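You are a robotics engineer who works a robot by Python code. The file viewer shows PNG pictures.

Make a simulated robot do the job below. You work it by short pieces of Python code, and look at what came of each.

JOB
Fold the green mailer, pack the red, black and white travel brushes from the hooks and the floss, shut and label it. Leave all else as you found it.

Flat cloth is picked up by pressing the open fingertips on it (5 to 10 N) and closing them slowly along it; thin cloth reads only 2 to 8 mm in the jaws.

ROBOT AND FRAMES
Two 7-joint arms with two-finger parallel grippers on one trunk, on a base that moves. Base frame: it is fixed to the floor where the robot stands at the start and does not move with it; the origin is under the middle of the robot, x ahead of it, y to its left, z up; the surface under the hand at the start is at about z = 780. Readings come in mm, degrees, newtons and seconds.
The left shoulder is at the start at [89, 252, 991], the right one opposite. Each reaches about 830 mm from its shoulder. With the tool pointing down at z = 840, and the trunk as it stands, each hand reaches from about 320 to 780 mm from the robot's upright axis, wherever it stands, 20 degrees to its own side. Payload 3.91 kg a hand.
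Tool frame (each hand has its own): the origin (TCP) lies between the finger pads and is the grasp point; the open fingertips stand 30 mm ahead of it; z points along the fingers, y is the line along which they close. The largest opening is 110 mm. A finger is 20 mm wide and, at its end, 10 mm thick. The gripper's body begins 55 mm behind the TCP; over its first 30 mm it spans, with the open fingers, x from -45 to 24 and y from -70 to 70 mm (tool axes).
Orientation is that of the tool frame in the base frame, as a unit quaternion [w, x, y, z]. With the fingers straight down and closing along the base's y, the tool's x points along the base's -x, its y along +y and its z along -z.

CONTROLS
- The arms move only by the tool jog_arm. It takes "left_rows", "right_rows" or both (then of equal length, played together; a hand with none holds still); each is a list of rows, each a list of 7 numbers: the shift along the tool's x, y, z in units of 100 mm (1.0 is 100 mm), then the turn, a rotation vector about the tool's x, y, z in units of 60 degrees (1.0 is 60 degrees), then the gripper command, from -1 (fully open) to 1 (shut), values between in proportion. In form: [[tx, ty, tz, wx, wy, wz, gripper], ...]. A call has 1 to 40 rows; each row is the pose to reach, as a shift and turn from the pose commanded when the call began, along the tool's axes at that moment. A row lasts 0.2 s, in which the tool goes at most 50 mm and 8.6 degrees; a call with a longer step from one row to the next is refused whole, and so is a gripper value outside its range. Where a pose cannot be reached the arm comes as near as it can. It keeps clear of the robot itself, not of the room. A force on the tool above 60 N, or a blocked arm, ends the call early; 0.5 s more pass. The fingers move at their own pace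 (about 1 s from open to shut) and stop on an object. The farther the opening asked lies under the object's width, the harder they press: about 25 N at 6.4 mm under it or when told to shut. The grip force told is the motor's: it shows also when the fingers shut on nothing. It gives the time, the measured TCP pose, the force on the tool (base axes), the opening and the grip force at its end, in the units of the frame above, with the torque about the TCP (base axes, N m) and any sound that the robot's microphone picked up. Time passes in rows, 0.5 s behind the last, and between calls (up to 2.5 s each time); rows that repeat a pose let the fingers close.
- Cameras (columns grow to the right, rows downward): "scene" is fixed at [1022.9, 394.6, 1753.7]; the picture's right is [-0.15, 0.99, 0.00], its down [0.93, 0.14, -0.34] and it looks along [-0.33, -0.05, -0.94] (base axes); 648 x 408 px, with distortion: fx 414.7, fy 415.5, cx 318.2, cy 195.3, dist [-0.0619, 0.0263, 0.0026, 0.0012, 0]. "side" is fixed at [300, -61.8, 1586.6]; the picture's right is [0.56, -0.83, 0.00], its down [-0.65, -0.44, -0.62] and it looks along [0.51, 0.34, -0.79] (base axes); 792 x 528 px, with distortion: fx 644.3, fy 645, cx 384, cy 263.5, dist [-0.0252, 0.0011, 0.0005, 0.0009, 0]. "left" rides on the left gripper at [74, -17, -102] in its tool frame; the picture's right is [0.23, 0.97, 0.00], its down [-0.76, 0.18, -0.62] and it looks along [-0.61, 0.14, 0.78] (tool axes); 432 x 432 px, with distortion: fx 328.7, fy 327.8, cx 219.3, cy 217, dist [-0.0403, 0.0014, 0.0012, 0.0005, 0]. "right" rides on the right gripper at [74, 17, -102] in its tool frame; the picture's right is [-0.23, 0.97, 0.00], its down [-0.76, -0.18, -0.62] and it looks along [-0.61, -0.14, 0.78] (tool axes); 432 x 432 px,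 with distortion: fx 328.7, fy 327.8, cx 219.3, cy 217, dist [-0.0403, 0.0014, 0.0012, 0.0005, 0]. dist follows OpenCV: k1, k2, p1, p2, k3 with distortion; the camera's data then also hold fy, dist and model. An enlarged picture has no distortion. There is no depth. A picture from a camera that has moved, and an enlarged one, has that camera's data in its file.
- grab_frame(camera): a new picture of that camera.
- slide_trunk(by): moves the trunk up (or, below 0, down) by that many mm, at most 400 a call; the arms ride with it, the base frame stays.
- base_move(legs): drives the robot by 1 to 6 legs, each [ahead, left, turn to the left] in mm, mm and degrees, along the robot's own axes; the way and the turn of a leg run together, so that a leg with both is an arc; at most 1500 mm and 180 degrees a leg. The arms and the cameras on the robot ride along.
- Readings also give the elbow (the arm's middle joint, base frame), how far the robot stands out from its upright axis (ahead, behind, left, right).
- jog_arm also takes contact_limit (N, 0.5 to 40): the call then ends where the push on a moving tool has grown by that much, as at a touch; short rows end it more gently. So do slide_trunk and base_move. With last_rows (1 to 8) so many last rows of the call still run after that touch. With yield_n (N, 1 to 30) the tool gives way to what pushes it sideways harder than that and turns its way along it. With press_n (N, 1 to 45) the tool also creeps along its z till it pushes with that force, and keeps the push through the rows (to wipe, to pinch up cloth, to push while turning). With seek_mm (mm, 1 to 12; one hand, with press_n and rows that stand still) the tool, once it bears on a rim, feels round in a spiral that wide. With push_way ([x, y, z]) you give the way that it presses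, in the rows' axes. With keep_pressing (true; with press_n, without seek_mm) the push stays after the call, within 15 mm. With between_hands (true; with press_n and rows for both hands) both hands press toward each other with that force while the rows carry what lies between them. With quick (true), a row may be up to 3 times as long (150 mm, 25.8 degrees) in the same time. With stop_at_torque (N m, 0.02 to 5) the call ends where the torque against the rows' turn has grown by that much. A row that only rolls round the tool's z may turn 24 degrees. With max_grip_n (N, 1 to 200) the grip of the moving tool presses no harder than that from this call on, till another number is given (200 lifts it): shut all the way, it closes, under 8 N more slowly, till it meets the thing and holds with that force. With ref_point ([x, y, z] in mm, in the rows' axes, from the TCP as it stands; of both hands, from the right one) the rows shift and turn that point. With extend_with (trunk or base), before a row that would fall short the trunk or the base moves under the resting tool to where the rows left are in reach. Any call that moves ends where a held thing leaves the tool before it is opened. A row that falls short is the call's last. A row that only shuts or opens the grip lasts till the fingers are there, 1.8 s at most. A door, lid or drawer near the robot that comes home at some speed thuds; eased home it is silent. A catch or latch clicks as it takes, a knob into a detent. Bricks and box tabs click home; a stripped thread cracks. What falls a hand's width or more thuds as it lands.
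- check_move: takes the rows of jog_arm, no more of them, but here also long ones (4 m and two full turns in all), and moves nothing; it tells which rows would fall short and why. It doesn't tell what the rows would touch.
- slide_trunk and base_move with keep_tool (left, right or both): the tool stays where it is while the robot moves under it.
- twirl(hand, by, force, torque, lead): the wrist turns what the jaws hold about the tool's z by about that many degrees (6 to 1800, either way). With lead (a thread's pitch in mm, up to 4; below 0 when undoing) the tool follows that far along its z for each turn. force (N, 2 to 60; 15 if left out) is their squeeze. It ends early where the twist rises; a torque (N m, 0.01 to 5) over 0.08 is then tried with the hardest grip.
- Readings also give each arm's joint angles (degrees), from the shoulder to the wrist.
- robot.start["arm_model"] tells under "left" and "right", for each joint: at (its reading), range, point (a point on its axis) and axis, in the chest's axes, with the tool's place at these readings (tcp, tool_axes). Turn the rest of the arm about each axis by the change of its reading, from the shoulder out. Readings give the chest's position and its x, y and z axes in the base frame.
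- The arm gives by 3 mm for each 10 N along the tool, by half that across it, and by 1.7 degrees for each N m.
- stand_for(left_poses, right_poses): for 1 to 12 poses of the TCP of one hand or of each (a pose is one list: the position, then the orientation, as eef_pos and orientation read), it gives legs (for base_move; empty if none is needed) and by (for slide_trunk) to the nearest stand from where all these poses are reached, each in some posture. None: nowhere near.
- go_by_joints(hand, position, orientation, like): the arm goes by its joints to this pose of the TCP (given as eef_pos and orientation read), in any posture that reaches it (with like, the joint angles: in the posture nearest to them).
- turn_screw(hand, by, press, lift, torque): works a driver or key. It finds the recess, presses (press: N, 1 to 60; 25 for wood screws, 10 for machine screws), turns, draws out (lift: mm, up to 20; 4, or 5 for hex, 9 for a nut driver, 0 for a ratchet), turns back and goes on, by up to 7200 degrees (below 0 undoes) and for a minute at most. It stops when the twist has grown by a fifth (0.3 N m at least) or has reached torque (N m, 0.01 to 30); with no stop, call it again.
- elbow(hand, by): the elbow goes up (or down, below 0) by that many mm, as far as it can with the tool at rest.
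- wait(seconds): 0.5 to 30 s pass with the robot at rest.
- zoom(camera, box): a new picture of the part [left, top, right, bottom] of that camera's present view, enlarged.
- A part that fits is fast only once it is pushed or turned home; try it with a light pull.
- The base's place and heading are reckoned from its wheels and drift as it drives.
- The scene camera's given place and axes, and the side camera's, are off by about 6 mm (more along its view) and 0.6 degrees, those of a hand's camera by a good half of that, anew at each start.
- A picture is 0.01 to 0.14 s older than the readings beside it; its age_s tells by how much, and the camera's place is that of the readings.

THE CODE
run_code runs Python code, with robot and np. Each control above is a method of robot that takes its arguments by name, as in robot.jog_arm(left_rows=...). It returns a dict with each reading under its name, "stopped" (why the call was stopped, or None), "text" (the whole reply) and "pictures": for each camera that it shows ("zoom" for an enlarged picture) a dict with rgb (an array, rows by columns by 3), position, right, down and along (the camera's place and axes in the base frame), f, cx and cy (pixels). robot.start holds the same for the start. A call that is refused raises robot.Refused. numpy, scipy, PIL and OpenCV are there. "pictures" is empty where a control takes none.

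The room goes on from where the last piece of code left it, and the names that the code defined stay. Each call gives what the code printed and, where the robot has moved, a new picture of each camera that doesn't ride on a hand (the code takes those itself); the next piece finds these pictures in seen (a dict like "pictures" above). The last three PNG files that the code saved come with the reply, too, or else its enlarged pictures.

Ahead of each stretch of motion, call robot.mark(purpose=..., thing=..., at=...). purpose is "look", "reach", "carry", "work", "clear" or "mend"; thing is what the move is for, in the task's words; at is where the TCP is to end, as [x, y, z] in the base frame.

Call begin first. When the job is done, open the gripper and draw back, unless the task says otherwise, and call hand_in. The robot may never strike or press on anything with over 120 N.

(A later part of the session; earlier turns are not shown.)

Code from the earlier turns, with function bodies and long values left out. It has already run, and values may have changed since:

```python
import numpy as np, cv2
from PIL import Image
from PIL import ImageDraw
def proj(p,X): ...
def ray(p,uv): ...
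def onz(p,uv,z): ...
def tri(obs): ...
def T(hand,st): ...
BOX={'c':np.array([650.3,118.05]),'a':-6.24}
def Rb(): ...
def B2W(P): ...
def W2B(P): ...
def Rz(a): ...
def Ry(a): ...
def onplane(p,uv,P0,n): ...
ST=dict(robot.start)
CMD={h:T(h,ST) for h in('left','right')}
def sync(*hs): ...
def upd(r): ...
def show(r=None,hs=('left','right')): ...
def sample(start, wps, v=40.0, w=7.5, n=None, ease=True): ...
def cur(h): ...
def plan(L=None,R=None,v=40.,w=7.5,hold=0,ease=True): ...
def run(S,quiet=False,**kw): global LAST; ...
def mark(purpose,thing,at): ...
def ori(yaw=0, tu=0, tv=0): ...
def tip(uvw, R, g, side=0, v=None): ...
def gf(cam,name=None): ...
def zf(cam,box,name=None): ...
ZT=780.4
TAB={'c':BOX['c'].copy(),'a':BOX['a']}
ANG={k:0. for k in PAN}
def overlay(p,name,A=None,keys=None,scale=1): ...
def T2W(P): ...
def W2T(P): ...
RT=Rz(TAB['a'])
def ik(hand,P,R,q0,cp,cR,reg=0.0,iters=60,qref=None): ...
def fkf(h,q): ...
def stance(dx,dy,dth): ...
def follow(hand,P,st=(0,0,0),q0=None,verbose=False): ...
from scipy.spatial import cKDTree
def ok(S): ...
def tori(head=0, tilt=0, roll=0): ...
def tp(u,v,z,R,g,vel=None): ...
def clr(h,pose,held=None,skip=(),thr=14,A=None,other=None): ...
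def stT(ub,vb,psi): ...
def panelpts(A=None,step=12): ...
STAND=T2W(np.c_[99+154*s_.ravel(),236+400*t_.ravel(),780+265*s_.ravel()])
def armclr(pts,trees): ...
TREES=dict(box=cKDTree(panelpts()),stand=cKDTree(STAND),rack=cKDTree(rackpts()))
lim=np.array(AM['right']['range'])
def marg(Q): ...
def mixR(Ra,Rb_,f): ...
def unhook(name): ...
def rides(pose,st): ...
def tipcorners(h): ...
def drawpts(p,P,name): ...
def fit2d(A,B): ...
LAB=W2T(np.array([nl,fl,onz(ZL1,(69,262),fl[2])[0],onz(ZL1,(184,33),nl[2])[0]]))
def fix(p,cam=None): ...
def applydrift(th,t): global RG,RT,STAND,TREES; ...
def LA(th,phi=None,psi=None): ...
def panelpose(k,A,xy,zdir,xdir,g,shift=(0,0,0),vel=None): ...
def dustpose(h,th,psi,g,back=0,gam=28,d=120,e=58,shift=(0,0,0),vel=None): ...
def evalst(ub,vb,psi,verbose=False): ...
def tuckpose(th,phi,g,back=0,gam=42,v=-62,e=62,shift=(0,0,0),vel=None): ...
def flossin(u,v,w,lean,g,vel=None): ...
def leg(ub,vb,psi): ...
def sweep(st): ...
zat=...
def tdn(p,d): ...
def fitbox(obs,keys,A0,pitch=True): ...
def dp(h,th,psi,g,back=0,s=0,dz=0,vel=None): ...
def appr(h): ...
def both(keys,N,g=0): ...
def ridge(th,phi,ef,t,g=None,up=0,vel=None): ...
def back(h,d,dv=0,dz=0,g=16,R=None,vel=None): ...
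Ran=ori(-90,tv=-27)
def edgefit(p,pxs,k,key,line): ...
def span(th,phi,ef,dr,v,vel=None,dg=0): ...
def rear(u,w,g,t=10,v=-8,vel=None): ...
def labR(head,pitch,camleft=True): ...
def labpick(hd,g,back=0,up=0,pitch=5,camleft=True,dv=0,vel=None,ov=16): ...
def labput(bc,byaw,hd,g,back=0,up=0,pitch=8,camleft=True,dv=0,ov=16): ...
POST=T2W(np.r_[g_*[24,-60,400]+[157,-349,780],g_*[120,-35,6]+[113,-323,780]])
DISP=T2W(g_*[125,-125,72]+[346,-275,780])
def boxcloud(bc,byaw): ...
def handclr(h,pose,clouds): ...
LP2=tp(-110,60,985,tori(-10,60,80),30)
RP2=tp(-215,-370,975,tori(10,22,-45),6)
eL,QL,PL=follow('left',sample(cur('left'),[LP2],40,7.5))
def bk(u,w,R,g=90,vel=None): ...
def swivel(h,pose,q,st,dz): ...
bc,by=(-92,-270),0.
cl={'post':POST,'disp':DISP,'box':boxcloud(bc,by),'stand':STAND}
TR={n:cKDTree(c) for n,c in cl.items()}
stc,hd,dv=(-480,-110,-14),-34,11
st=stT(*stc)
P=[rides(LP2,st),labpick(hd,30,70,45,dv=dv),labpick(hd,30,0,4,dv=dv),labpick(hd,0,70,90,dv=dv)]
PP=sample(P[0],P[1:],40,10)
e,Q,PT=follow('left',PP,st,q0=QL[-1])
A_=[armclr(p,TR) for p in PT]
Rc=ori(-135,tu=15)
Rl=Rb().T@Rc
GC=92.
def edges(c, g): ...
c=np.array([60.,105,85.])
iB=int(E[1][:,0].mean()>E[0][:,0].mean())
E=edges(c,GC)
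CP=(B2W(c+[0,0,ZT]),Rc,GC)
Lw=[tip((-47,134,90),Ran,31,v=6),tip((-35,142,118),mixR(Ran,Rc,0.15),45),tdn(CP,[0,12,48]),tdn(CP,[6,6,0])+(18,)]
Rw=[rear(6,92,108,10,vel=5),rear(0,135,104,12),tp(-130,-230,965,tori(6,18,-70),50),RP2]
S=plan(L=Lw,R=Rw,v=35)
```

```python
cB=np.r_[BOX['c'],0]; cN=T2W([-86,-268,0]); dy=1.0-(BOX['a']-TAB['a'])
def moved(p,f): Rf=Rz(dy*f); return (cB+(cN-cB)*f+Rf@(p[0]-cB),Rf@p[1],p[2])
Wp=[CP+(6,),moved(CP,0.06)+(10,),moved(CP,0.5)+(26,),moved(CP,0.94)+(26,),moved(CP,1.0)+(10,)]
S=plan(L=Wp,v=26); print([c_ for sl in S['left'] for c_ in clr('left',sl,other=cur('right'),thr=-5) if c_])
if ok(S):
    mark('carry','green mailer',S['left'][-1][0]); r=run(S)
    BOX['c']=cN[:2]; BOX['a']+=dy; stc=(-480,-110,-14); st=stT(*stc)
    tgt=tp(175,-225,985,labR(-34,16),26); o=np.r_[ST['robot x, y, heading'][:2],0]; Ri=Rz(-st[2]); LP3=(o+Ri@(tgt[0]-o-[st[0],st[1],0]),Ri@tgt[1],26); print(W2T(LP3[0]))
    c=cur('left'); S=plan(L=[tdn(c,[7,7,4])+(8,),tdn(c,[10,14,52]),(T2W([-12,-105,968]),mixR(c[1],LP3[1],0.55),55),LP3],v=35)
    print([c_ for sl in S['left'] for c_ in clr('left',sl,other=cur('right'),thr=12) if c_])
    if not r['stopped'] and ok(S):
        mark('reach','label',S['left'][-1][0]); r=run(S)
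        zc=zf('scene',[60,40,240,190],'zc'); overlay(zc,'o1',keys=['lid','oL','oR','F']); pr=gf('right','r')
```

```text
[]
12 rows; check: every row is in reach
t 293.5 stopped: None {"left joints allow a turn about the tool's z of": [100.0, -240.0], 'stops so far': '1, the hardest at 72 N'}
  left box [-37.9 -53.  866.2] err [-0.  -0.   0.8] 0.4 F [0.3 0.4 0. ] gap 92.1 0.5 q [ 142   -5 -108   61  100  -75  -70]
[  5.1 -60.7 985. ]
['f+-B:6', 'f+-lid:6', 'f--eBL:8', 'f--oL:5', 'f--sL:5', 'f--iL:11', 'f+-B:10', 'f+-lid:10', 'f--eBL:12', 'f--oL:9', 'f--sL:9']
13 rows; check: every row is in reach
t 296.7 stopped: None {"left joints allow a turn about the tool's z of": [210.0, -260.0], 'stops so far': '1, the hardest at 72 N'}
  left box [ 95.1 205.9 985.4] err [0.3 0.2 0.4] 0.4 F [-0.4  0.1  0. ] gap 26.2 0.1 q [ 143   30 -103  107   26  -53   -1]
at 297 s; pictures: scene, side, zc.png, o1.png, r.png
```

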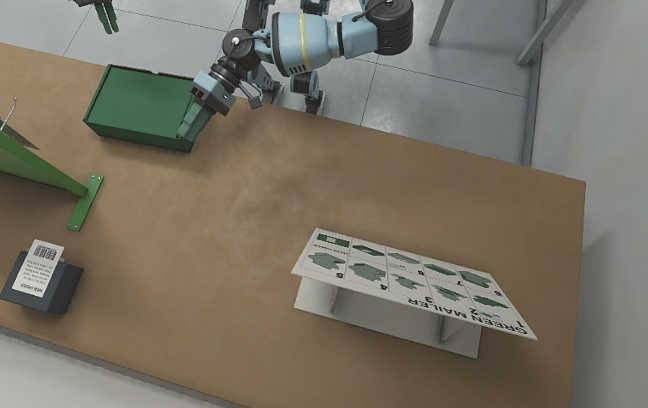

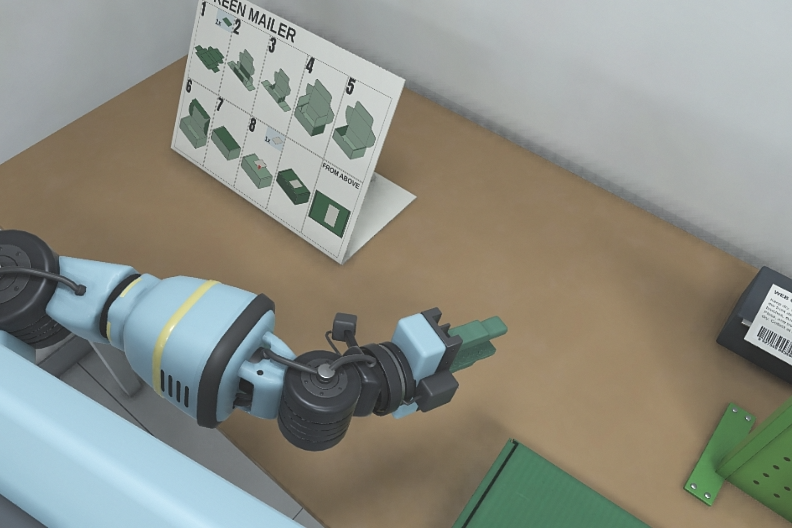

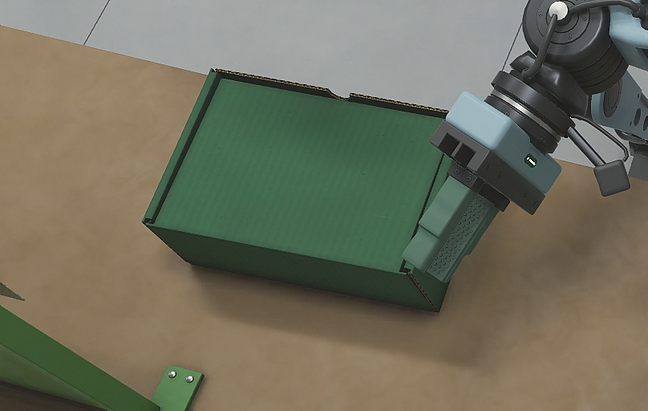

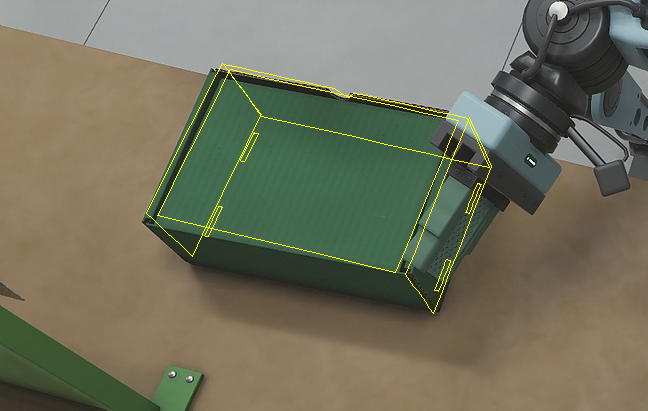

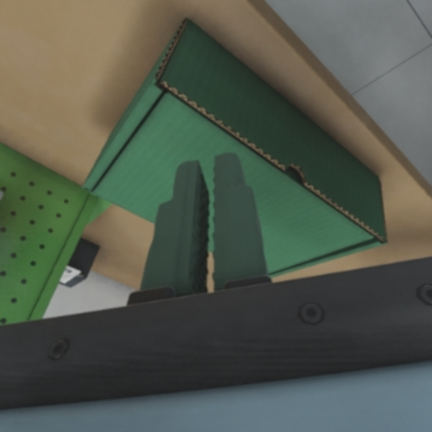

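```python
obs=[(zc,(211,70),'oR',(-85.5,-212)),(zc,(143,221),'oR',(85.5,-212)),(zc,(191,264),'oR',(85.5,-128.5)),(zc,(439,311),'oL',(85.5,128.5)),(pr,(186,17),'oR',(-85.5,-128.5)),(pr,(386,241),'oL',(-85.5,212)),(pr,(155,83),'oR',(-85.5,-212))]
x,A_=fitbox(obs,[],ANG,pitch=False); BOX['c']=B2W([x[0],x[1],0])[:2]; BOX['a']+=x[2]; print(W2T(np.r_[BOX['c'],0]),BOX['a']-TAB['a'])
TREES['box']=cKDTree(panelpts()); lg=leg(*stc); print(lg)
if sweep(stT(*stc)):
    mark('reach','label',tgt[0])
    r=robot.base_move(legs=[lg]); upd(r); print(r['stopped'],r['robot x, y, heading'],W2T(np.r_[r['robot x, y, heading'][:2],0]))
    sync(); show(r); print(W2T(CMD['left'][0]),W2T(CMD['right'][0]))
    zs_=zat('scene',CMD['left'][0]); zr_=zat('scene',CMD['right'][0]); pl=gf('left','l')
    drawpts(zs_,list(tipcorners('left').values()),'zs'); drawpts(zr_,list(tipcorners('right').values()),'zr')
    print(proj(zs_,np.array(list(tipcorners('left').values()))),proj(zr_,np.array(list(tipcorners('right').values()))))
    drawpts(pl,T2W(LAB),'l')
```

```text
du,dv,yaw,pitch [ 3.  -1.5  3.   0. ] {} res [0.5 1.8 1.1 0.2 0.6 0.3 2.6]
[ -82.9 -269.5    0. ] 4.000205444170762
[177.125503614095, 21.874448290287607, -14.25743821116215]
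sweep []
None [160.3, 66.8, -20.9] [-481.2 -107.6    0. ]
t 298.6 stopped: None {'stops so far': '1, the hardest at 72 N'}
  left box [258.2  22.5 984.6] err [0. 0. 0.] 0.0 F [-0.9 -0.7 -0.5] gap 26.2 0.1 q [ 143   30 -103  107   26  -53   -1]
  right box [ -50.5 -202.1  974.7] err [0. 0. 0.] 0.0 F [-0.1 -0.1 -0.4] gap 5.8 0.1 q [148  65 -81 130  97 -93  12]
[ 173.1 -229.   984.6] [-119.2 -474.6  974.7]
[[259.4 283.5]
 [231.6 243.1]
 [316.5 294.8]
 [289.2 255.6]] [[344.3 263.2]
 [348.5 288.2]
 [329.2 265.1]
 [333.3 290.1]]
at 299 s; pictures: scene, side, zs.png, zr.png, l.png
```

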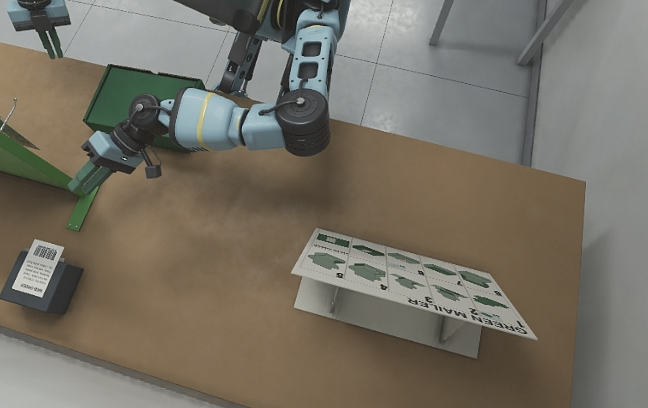

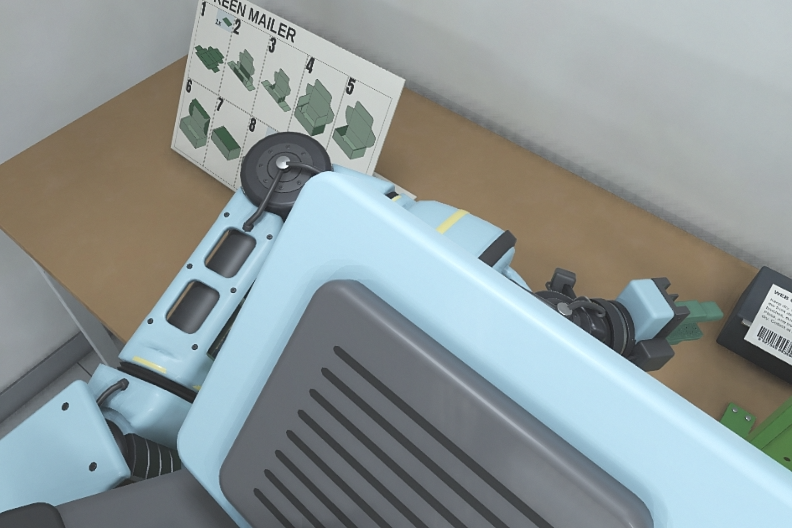

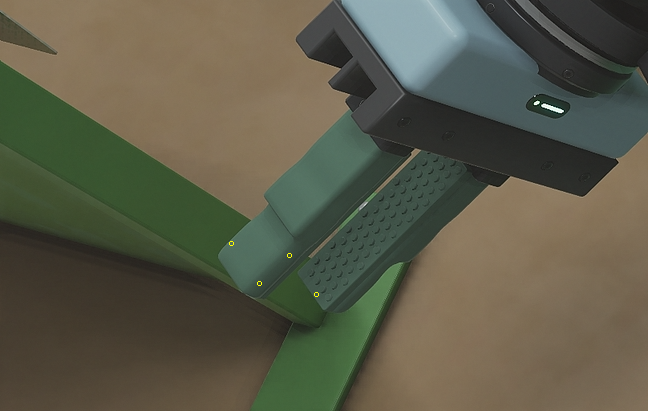

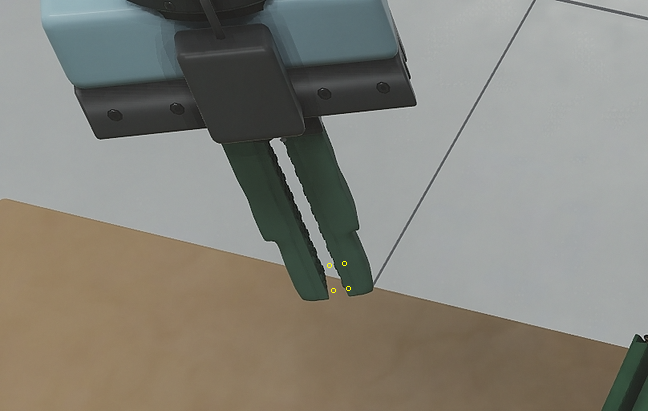

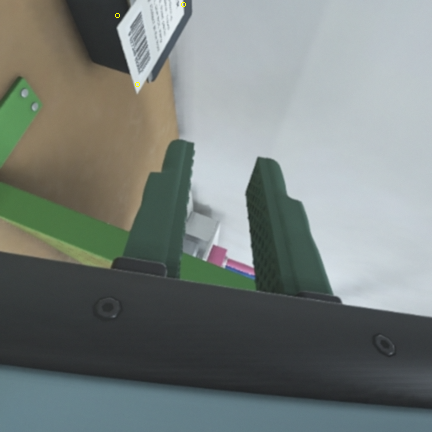

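```python
zl=zf('left',[95,0,205,110],'zl')
TL,TR_=tipcorners('left'),tipcorners('right'); A=[];B=[]
for p_,px,X in[(zs_,(329,311),TL[(-1,1)]),(zs_,(298,272),TL[(-1,-1)]),(zr_,(329,299),TR_[(-1,-1)]),(zr_,(349,296),TR_[(1,-1)])]:
    A.append(onz(p_,px,X[2])[0]); B.append(X)
for px,X in[((116.5,28),T2W(LAB[0])),((137,93.5),T2W(LAB[3]))]: A.append(X); B.append(onz(pl,px,855.1)[0])
th,t=fit2d(A,B); applydrift(th,t)
def tf(P,th,t): return P@Rz(th).T+t
POST,DISP=tf(POST,th,t),tf(DISP,th,t)
drawpts(zl,T2W(LAB),'zl')
hd,dv=-34,11
cl={'post':POST,'disp':DISP,'box':panelpts(),'stand':STAND}; TR={n:cKDTree(c) for n,c in cl.items()}
S=plan(L=[labpick(hd,28,80,55,pitch=9,dv=dv),labpick(hd,28,42,5,dv=dv,vel=22)],v=35); e,Q,PT=follow('left',S['left']+[labpick(hd,28,0,4,dv=dv)])
for s,q,pt in zip(S['left']+[labpick(hd,28,0,4,dv=dv)],Q,PT): print(W2T(s[0]).round(),q.round(),W2T(pt[3]).round(),armclr(pt,TR)['box'],handclr('left',s,cl))
ok(S)
```

```text
drift -0.6344666584518839 [-2.4  3.9  0. ] res [[1.3, 1.3], [1.5, 0.2], [-1.6, -1.9], [-2.4, -0.1], [1.2, -0.4], [-0.0, 0.9]]
[ 197. -236.  969.] [ 139.   28. -102.  102.   21.  -51.   -0.] [  -8.  168. 1055.] 103 {'post': 94, 'disp': 155, 'box': 105, 'stand': 316, 'table': 134}
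[ 218. -249.  951.] [ 134.   26. -101.   96.   15.  -49.    1.] [  -2.  154. 1033.] 89 {'post': 91, 'disp': 126, 'box': 92, 'stand': 325, 'table': 113}
[ 236. -260.  931.] [ 130.   23. -100.   91.    8.  -46.    3.] [   1.  139. 1008.] 75 {'post': 81, 'disp': 98, 'box': 75, 'stand': 335, 'table': 91}
[ 249. -269.  912.] [126.  21. -99.  86.   2. -44.   5.] [  2. 127. 987.] 65 {'post': 72, 'disp': 76, 'box': 64, 'stand': 345, 'table': 70}
[ 260. -276.  894.] [122.  19. -98.  81.  -3. -42.   7.] [  2. 116. 969.] 57 {'post': 66, 'disp': 60, 'box': 60, 'stand': 354, 'table': 51}
[ 267. -280.  879.] [120.  18. -97.  78.  -7. -40.   8.] [  0. 108. 954.] 51 {'post': 63, 'disp': 51, 'box': 59, 'stand': 356, 'table': 35}
[ 270. -283.  866.] [117.  17. -96.  76. -11. -39.  10.] [ -2. 104. 940.] 46 {'post': 57, 'disp': 47, 'box': 59, 'stand': 356, 'table': 21}
[ 304. -306.  862.] [116.  10. -95.  60. -13. -31.  11.] [ -7.  61. 935.] 52 {'post': 34, 'disp': 13, 'box': 91, 'stand': 377, 'table': 16}
7 rows; check: every row is in reach
at 299 s; pictures: scene, side, zl.png
```

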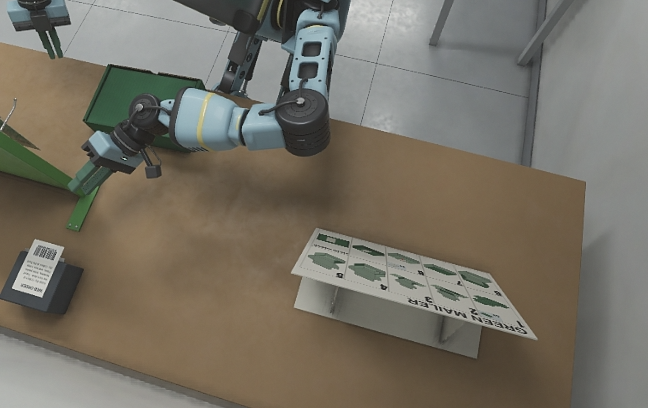

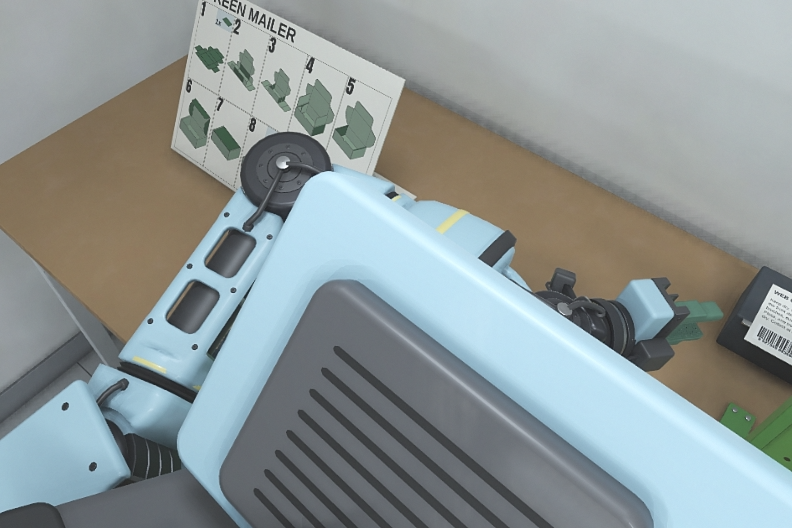

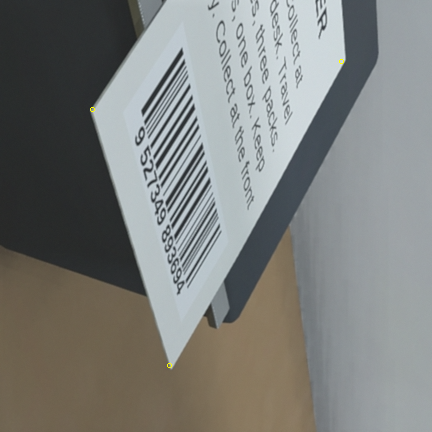

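```python
mark('reach','label',labpick(hd,28,0,4,dv=dv)[0]); r=run(S); print(W2T(np.array(ST['left_elbow'])))
pl=gf('left'); im=Image.fromarray(pl['rgb']).resize((864,864),Image.BICUBIC); d=ImageDraw.Draw(im)
for uv in (proj(pl,T2W(LAB))+0.5)*2-0.5: d.ellipse([uv[0]-3,uv[1]-3,uv[0]+3,uv[1]+3],outline=(255,255,0))
im.rotate(90).save('l.png'); zs_=zf('scene',[10,195,130,305],'zs')
```

```text
t 300.9 stopped: None {"left joints allow a turn about the tool's z of": [230.0, -230.0], 'stops so far': '1, the hardest at 72 N'}
  left box [351.9 -38.1 866.8] err [ 1.1 -0.3  0.4] 0.3 F [ 0.8  0.  -1.3] gap 27.8 0.0 q [ 120   17 -100   76  -11  -40   14]
[ -0.   99.  954.1]
at 301 s; pictures: scene, side, l.png, zs.png
```

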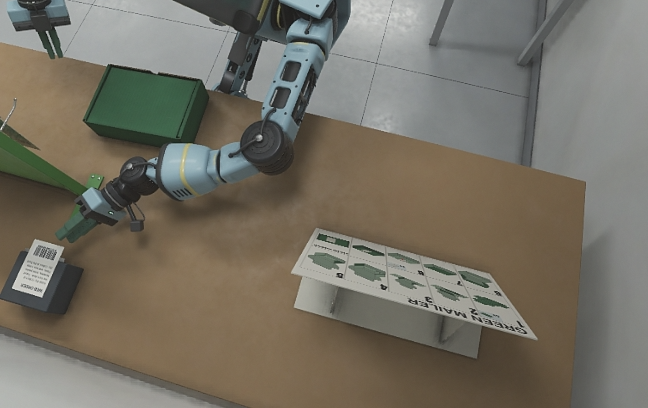

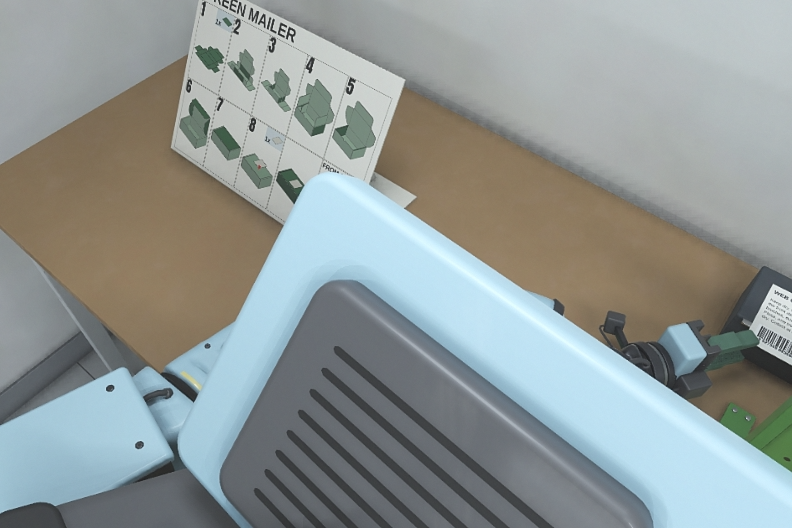

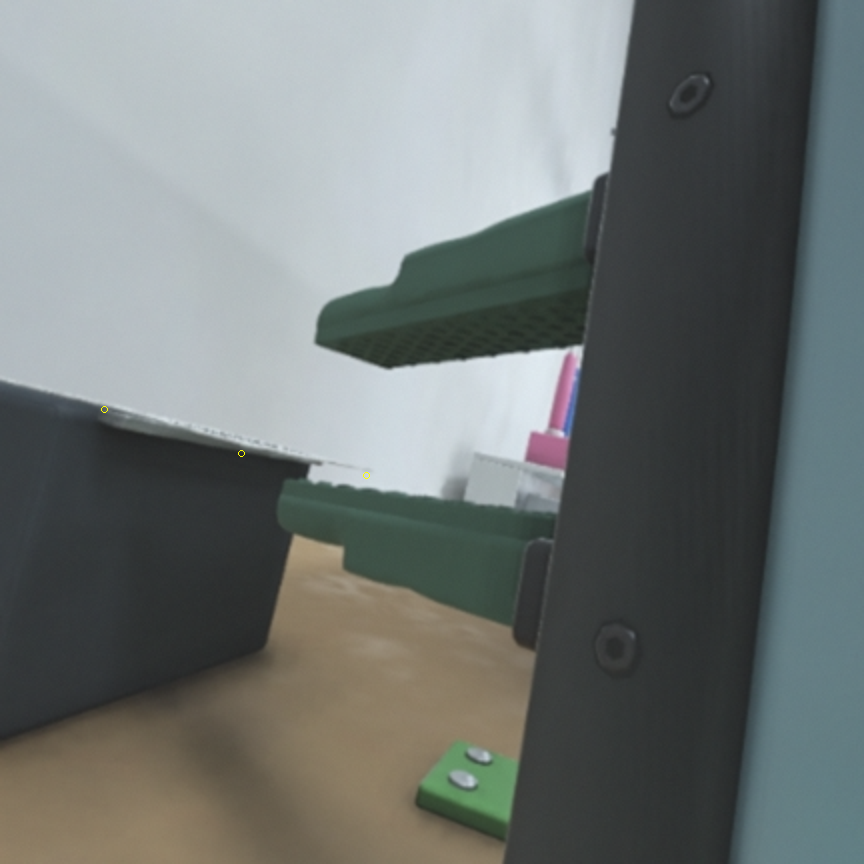

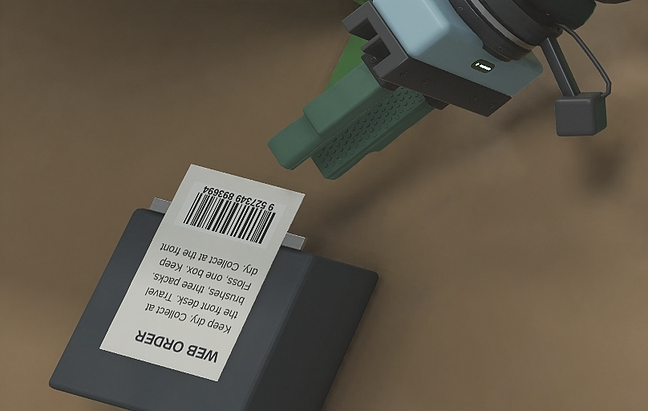

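```python
G=labpick(hd,16,0,3.5,dv=dv,ov=15)
S=plan(L=[labpick(hd,22,18,3.5,dv=dv,ov=15),G+(12,)],v=14)
mark('reach','label',G[0]); r=run(S)
c=cur('left'); r=run({'left':[(c[0],c[1],0)]},max_grip_n=200); print(ST['left_torque'],r.get('heard'))
pl=gf('left'); Image.fromarray(pl['rgb']).resize((864,864),Image.BICUBIC).rotate(90).save('l.png'); zs_=zf('scene',[10,195,130,305],'zs')
pG,RGl=T('left',ST); LABH=(T2W(LAB+[0,0,2])-pG)@RGl; print(LABH)
```

```text
t 302.1 stopped: None {"left joints allow a turn about the tool's z of": [230.0, -220.0], 'stops so far': '1, the hardest at 72 N'}
  left box [382.4 -63.9 861.9] err [-0.5 -0.4  0.7] 0.3 F [0.3 0.2 0.2] gap 16.0 0.1 q [118  10 -98  61 -13 -32  16]
t 302.7 stopped: None {"left joints allow a turn about the tool's z of": [230.0, -220.0], 'stops so far': '1, the hardest at 72 N'}
  left box [382.1 -64.  862.4] err [-0.8 -0.5  1.2] 0.6 F [ 0.  -0.3  1.2] gap 0.3 25.0 q [118  10 -98  61 -13 -32  16]
[-0.19, 0.03, 0.0] None
[[ 14.4  -5.    2.5]
 [ 79.9   3.3  96.6]
 [ 16.5   6.5 139.9]
 [-47.9  -1.8  45.7]]
at 303 s; pictures: scene, side, l.png, zs.png
```

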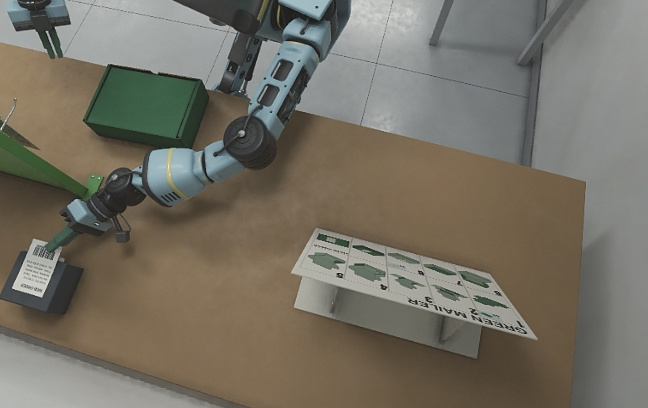

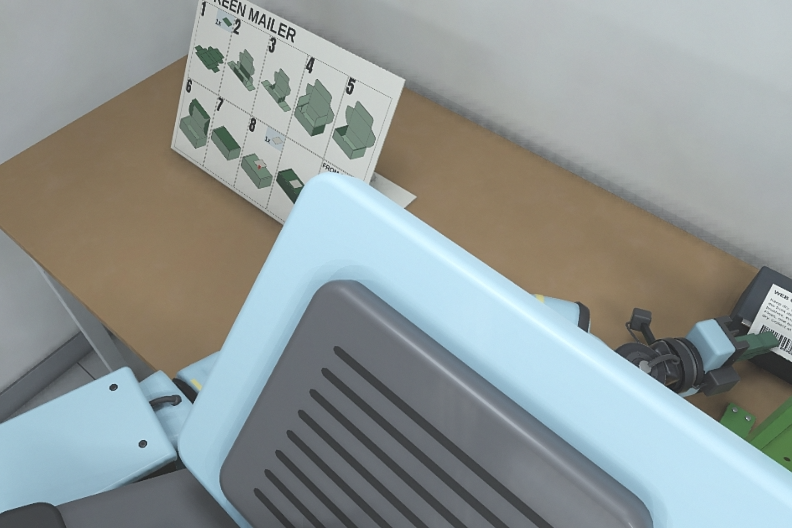

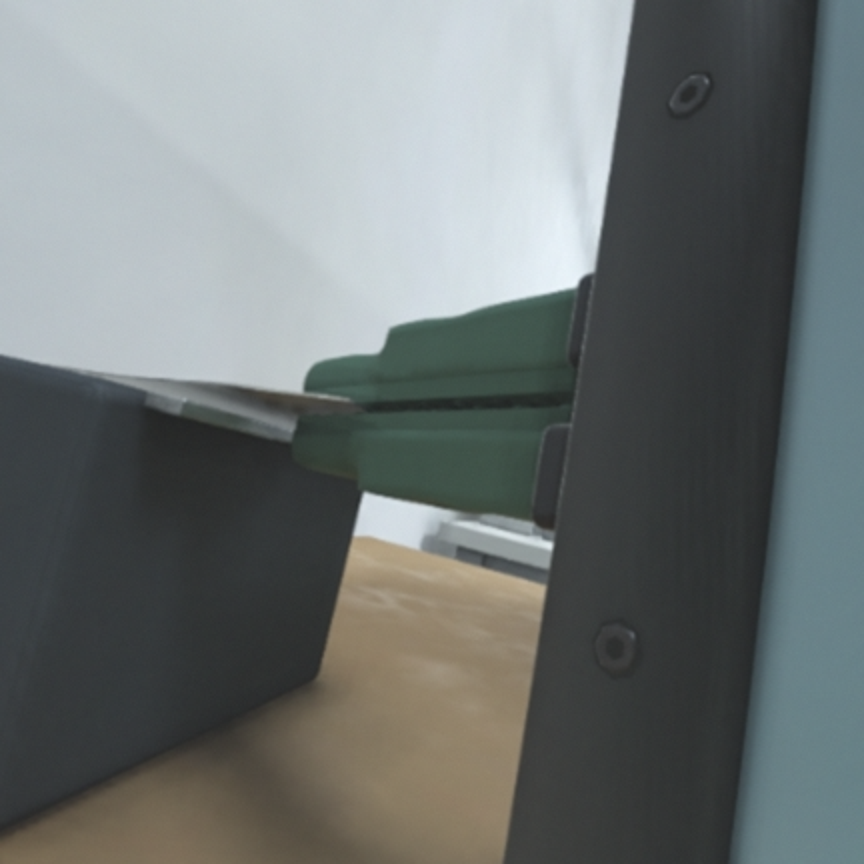

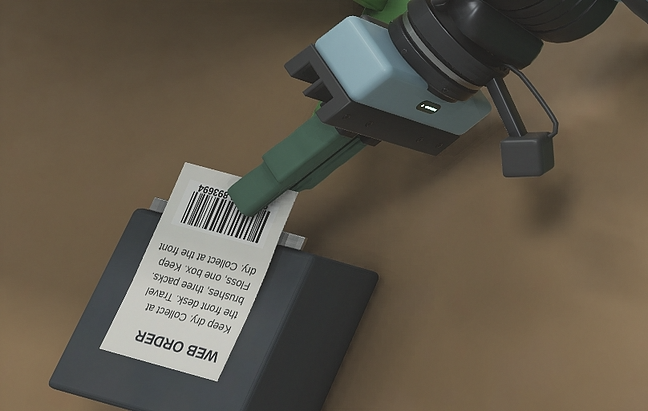

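```python
def tmv(p,du,dv_,dz,vel=None,g=None):
    o=(p[0]+RT@np.array([du,dv_,dz],float),p[1],p[2] if g is None else g); return o+(vel,) if vel else o
c=cur('left'); W=[tmv(c,-a_,0,b_) for a_,b_ in[(2,2),(5,5),(9,9),(13,13),(18,18),(23,23),(28,28)]]
mark('carry','label',W[-1][0]); r=run({'left':W},contact_limit=10); print(ST['left_torque'],r.get('heard'))
pl=gf('left'); Image.fromarray(pl['rgb']).resize((864,864),Image.BICUBIC).rotate(90).save('l.png'); zs_=zf('scene',[10,195,130,305],'zs')
```

```text
t 304.8 stopped: None {"left joints allow a turn about the tool's z of": [230.0, -210.0], 'stops so far': '1, the hardest at 72 N'}
  left box [355.1 -60.8 887.7] err [ 0.2  0.7 -1.5] 0.3 F [0.3 0.2 0.7] gap 0.3 25.1 q [ 122   13 -100   71   -6  -39   12]
[0.01, -0.02, 0.01] None
at 305 s; pictures: scene, side, l.png, zs.png
```

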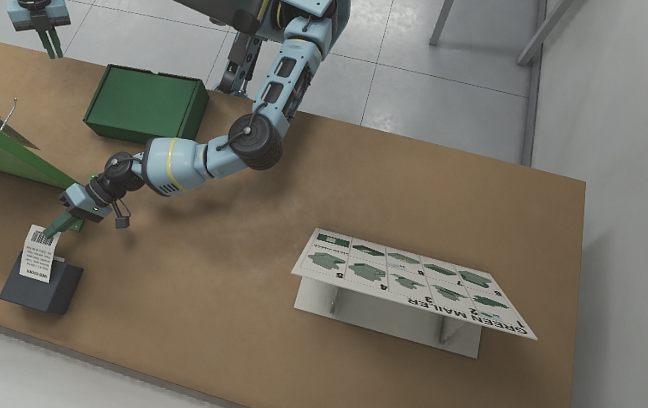

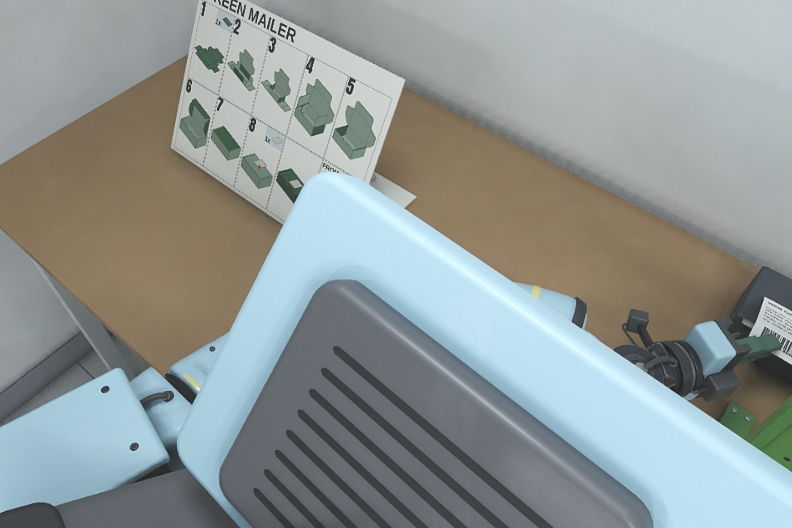

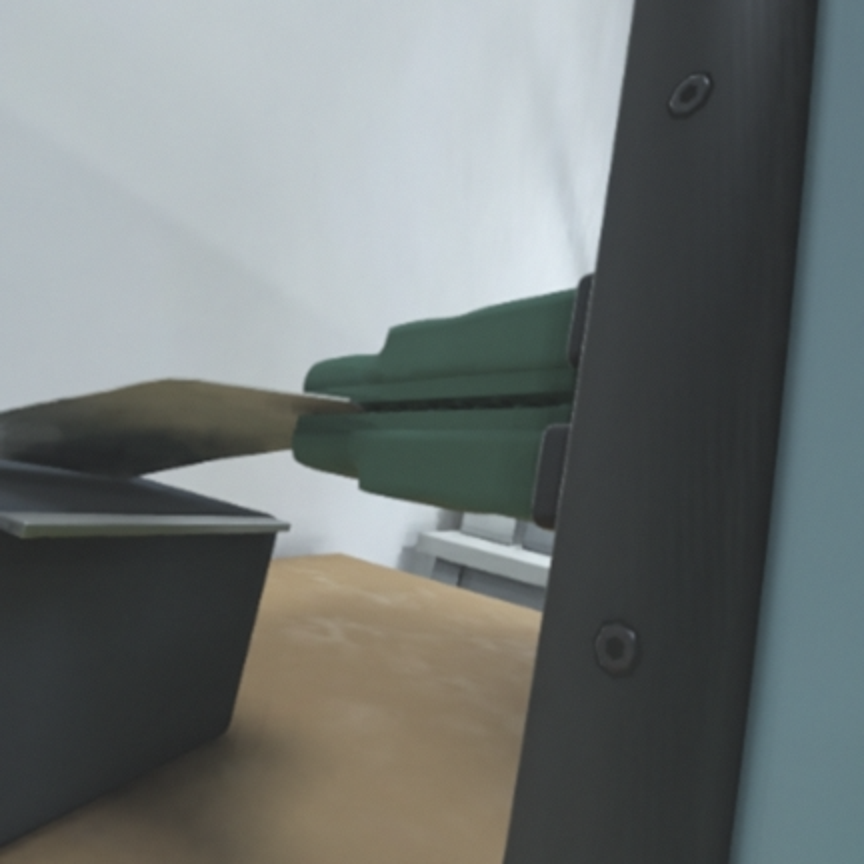

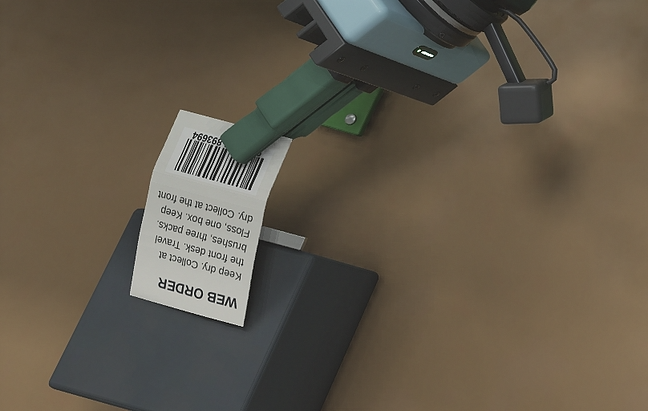

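```python
c=cur('left'); S=plan(L=[tmv(c,-22,10,38),tp(170,-228,985,labR(-36,8),0)],v=30)
LABH0=LABH.copy(); LABH0[:,1]=[0,-30,-30,0]; HL=np.array([LABH0[0]*(1-a_)*(1-b_)+LABH0[1]*a_*(1-b_)+LABH0[2]*a_*b_+LABH0[3]*(1-a_)*b_ for a_ in np.linspace(0,1,6) for b_ in np.linspace(0,1,5)])
tP=cKDTree(POST); print([round(tP.query(s[0]+HL@s[1].T)[0].min()) for s in S['left']])
if ok(S):
    mark('carry','label',S['left'][-1][0]); r=run(S)
    stc=(-645,-165,-5); st=stT(*stc); lg=leg(*stc); print(lg,[round(tP.query((lambda s:s[0]+HL@s[1].T)(rides(cur('left'),tuple(f*np.array(st)))))[0].min()) for f in np.linspace(0,1,6)])
    if sweep(st):
        mark('carry','label',rides(cur('left'),st)[0])
        r=robot.base_move(legs=[lg]); upd(r); print(r['stopped'],r['robot x, y, heading'],W2T(np.r_[r['robot x, y, heading'][:2],0]))
        sync(); show(r); print(W2T(CMD['left'][0]),W2T(CMD['right'][0]))
        Xl=CMD['left'][0]+CMD['left'][1]@[15,-10,55]
        zs_=zat('scene',Xl,65); zd_=zat('side',Xl,110); pl=gf('left'); pr=gf('right')
        drawpts(zs_,list(tipcorners('left').values()),'zs'); drawpts(zd_,list(tipcorners('left').values()),'zd'); overlay(pr,'o1',keys=['lid','oL','oR','F'],scale=2)
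        print(proj(zs_,np.array(list(tipcorners('left').values()))),proj(zd_,np.array(list(tipcorners('left').values()))))
```

```text
[96, 84, 70, 52, 40, 43, 56]
7 rows; check: every row is in reach
t 306.6 stopped: None {"left joints allow a turn about the tool's z of": [220.0, -270.0], 'stops so far': '1, the hardest at 72 N'}
  left box [254.1  23.4 986. ] err [-1.1 -0.4  1. ] 0.1 F [-0.7 -0.5 -0.3] gap 0.3 24.4 q [ 137   31 -100  110   11  -54    4]
[-155.02134495509864, -82.14368719634348, 8.908095130385966] [56, 66, 77, 90, 105, 122]
sweep []
None [-10.1, 27.9, -11.6] [-643.5 -169.2    0. ]
t 308.4 stopped: None {'stops so far': '1, the hardest at 72 N'}
  left box [102.6  83.1 985.9] err [0. 0. 0.] 0.0 F [-1.1 -0.3  0.2] gap 0.3 25.0 q [ 137   31 -100  110   11  -54    4]
  right box [-156.  -184.9  977. ] err [0. 0. 0.] 0.0 F [ 0.2 -0.3 -0.4] gap 5.8 0.2 q [147  65 -81 131  97 -93  12]
[  13.6 -179.4  985.9] [-225.6 -464.9  977. ]
[[351.  156. ]
 [322.  129.1]
 [351.3 156.3]
 [322.4 129.4]] [[350.2 284.3]
 [391.1 342.8]
 [349.8 284.8]
 [390.7 343.3]]
at 308 s; pictures: scene, side, zs.png, zd.png, o1.png
```

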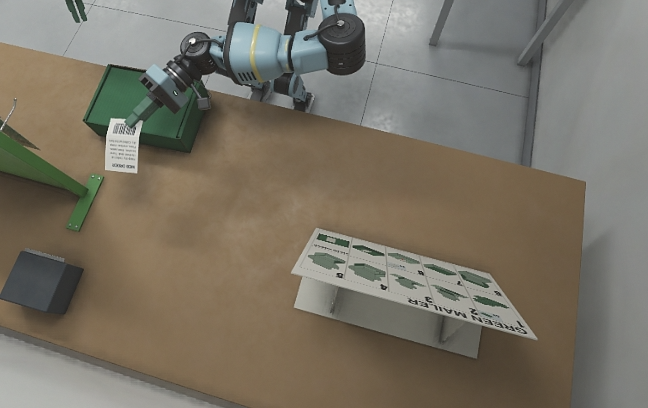

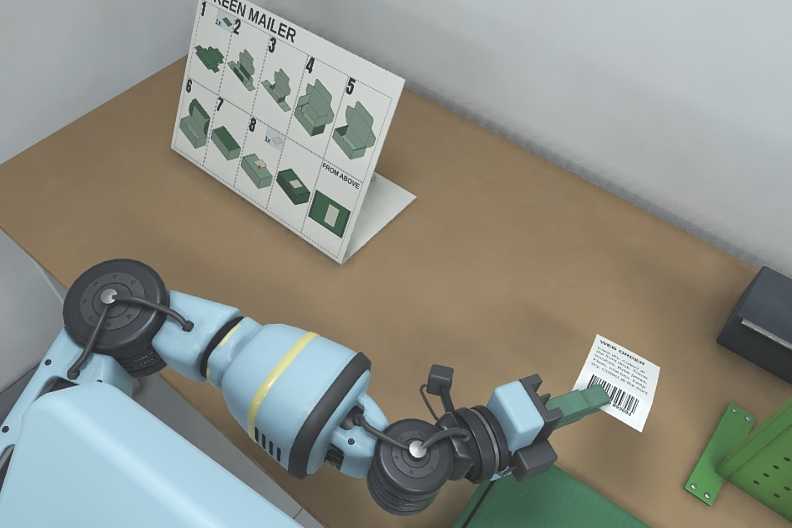

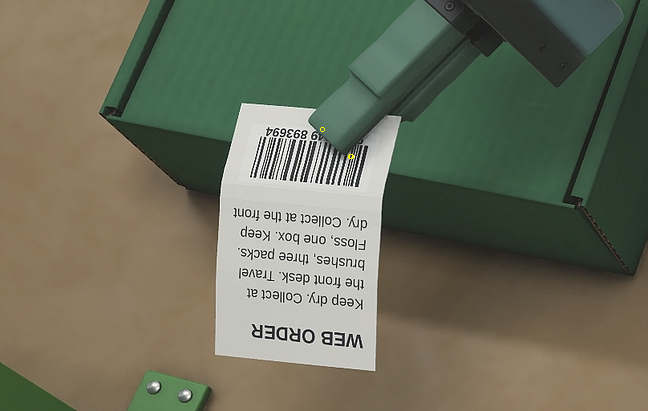

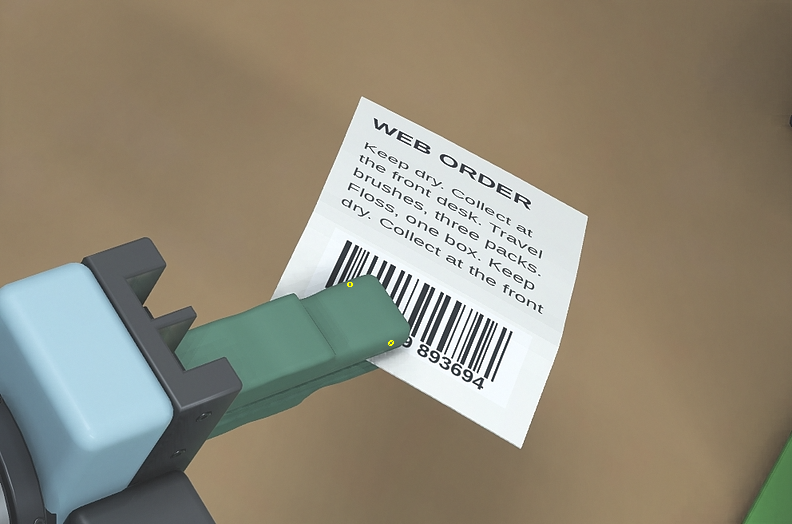

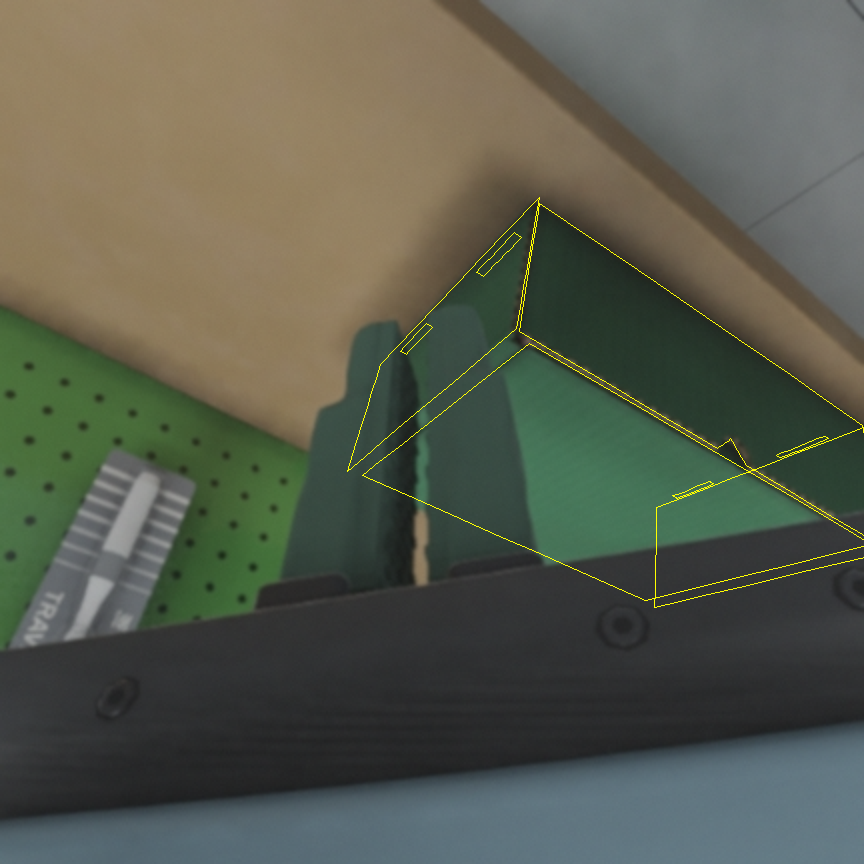

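```python
p_,R_=T('left',ST); LP_={}
for nm,a,b in[('nr',(242,104),(521,448)),('kr',(221,183),(558,345)),('fr',(215,355),(588,216)),('fl',(376,371),(362,97)),('kl',(384,196),(315,207))]:
    X,e=tri([(zs_,a),(zd_,b)]); LP_[nm]=(X-p_)@R_; print(nm,W2T(X),LP_[nm],np.round(e,1))
X=onplane(zs_,(401,116),p_,R_[:,1]) if False else None
t_,v_=ray(zs_,(401,116)); v_=v_[0]; X=t_+v_*((p_-t_)@R_[:,1])/(v_@R_[:,1]); LP_['nl']=(X-p_)@R_; print('nl',LP_['nl'])
for a,b in[('nr','kr'),('kr','fr'),('fr','fl'),('kl','kr'),('nl','nr'),('kl','fl'),('nl','kl')]: print(a,b,round(np.linalg.norm(LP_[a]-LP_[b]),1),np.round((LP_[b]-LP_[a])/np.linalg.norm(LP_[b]-LP_[a]),3))
print('lid rear corners',W2B(onz(zs_,[(116,113),(566,201)],ZT+85)),'walls',W2B(onz(zs_,[(100,114),(580,207)],ZT+85)),'foot',W2B(onz(zs_,[(633,274),(186,189)],ZT)))
zc=zf('scene',[70,50,220,165],'zc'); print(W2B(onz(zc,[(0,0)],ZT+85)))
```

```text
nr [  32.2 -244.3  978.6] [-49.6  -1.2  46.3] [0.3 0.3]
kr [  69.7 -238.6  975.4] [-27.7  -0.1  77.4] [0.2 0.2]
fr [ 137.9 -227.3  942.8] [ 13.  -24.7 137.1] [0.2 0.2]
fl [ 127.5 -151.9  947.9] [ 75.7 -25.3  93.8] [0.5 0.5]
kl [  59.6 -162.8  982.3] [35.5  1.  33.8] [1.1 1.1]
nl [13.6  0.   2.5]
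nr kr 38.1 [0.6 0.  0.8]
kr fr 76.4 [ 0.5 -0.3  0.8]
fr fl 76.3 [ 0.8 -0.  -0.6]
kl kr 76.8 [-0.8 -0.   0.6]
nl nr 76.9 [-0.8 -0.   0.6]
kl fl 76.9 [ 0.5 -0.3  0.8]
nl kl 38.3 [0.6 0.  0.8]
lid rear corners [[  83.3 -122.2  865.4]
 [  86.3  119.7  865.4]] walls [[  85.4 -130.   865.4]
 [  88.1  127.7  865.4]] foot [[  85.3  127.8  780.4]
 [  84.  -130.3  780.4]]
[[-103.1 -290.9  865.4]]
at 308 s; pictures: zc.png
```

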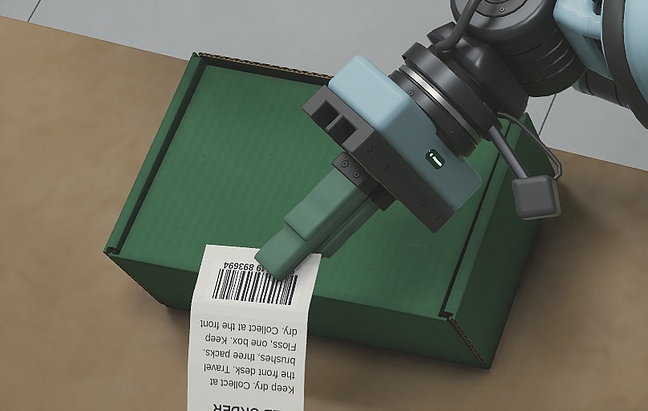

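```python
BOX['c']=B2W([0,-1.2,0])[:2]; BOX['a']-=0.55
print(W2B(onz(zc,[(206,66),(198,53)],ZT+84)))
WL=84.3; ax_=np.array([0.572,0,0.820]); ax_/=np.linalg.norm(ax_); NE=np.array([-18,0,24.4]); Ft=np.c_[ax_,np.cross([0,1,0],ax_),[0,1,0]]   # label axes in the tool frame: long, left, up
def labat(u,v,h,al,g=0,vel=None):
    R=Rb()@Ry(al)@Ft.T; o=(B2W([u,v,ZT+WL+h])-R@NE,R,g); return o+(vel,) if vel else o
print(np.linalg.det(Ft),np.round(Rb().T@labat(0,0,0,10)[1],2))
Rv=ori(90)
def pad(u,v,h,g=0,vel=None,R=None): return tip((u,v,WL+h),Rv if R is None else R,g,0,v=vel)
for u_,h_ in[(-45,44),(-54,17)]: print(clr('left',labat(u_,0,h_,10),thr=15,other=pad(50,0,0)))
S=plan(L=[labat(-30,25,95,9),labat(-45,0,52,10,vel=25)],R=[pad(-20,-110,120,2,R=mixR(cur('right')[1],Rv,0.6)),pad(50,-45,62,0)],v=32)
for sl,sr in zip(S['left'],S['right']): print(W2B(sl[0]).round(),W2B(sr[0]).round(),clr('left',sl,other=sr,thr=15),clr('right',sr,thr=30,skip=('white','black','red')))
if ok(S):
    mark('carry','label',S['left'][-1][0]); r=run(S)
    zc=zf('scene',[70,50,220,165],'zc'); pr=gf('right','r'); pl=gf('left'); Image.fromarray(pl['rgb']).resize((864,864),Image.BICUBIC).rotate(90).save('l.png')
```

```text
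[[ -76.5 -115.8  864.4]
 [ -86.2 -126.   864.4]]
1.0 [[ 0.6  0.2  0.8]
 [ 0.8  0.  -0.6]
 [-0.1  1.  -0.1]]
['body-F:8', 'body-lid:12', 'body-tuck:12']
['body-F:12', 'f+-lid:13', 'f--F:7', 'f--lid:2', 'f--tuck:6']
[ 77.  83. 985.] [-133. -175.  990.] [] []
[ 51.  80. 984.] [-111. -164. 1000.] [] []
[ 26.  76. 981.] [ -88. -152. 1008.] [] []
[  3.  70. 977.] [ -63. -137. 1012.] [] []
[-18.  64. 972.] [ -39. -121. 1014.] [] []
[-33.  58. 966.] [ -16. -105. 1014.] [] []
[-42.  52. 958.] [   5.  -89. 1005.] [] []
[-49.  44. 947.] [ 22. -73. 991.] [] []
[-53.  36. 933.] [ 37. -59. 974.] ['body-F:10', 'body-lid:15', 'body-tuck:15'] []
[-55.  29. 918.] [ 50. -45. 957.] ['body-F:9', 'body-lid:14', 'body-tuck:14'] []
10 rows; check: every row is in reach
t 311.4 stopped: None {"left joints allow a turn about the tool's z of": [240.0, -230.0], "right joints allow a turn about the tool's z of": [220.0, -120.0], 'stops so far': '1, the hardest at 72 N'}
  left box [-52.3  29.5 917.7] err [ 2.2  0.8 -0.7] 0.2 F [ 0.  -0.7 -1. ] gap 0.3 25.6 q [ 128   21 -102  129    1  -80   14]
  right box [ 49.2 -44.2 955. ] err [-0.8  0.8 -1.7] 0.2 F [-0.5 -0.7  0.1] gap 0.1 19.0 q [ 141   15  -88   64  100 -102  -48]
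at 311 s; pictures: scene, side, zc.png, r.png, l.png
```

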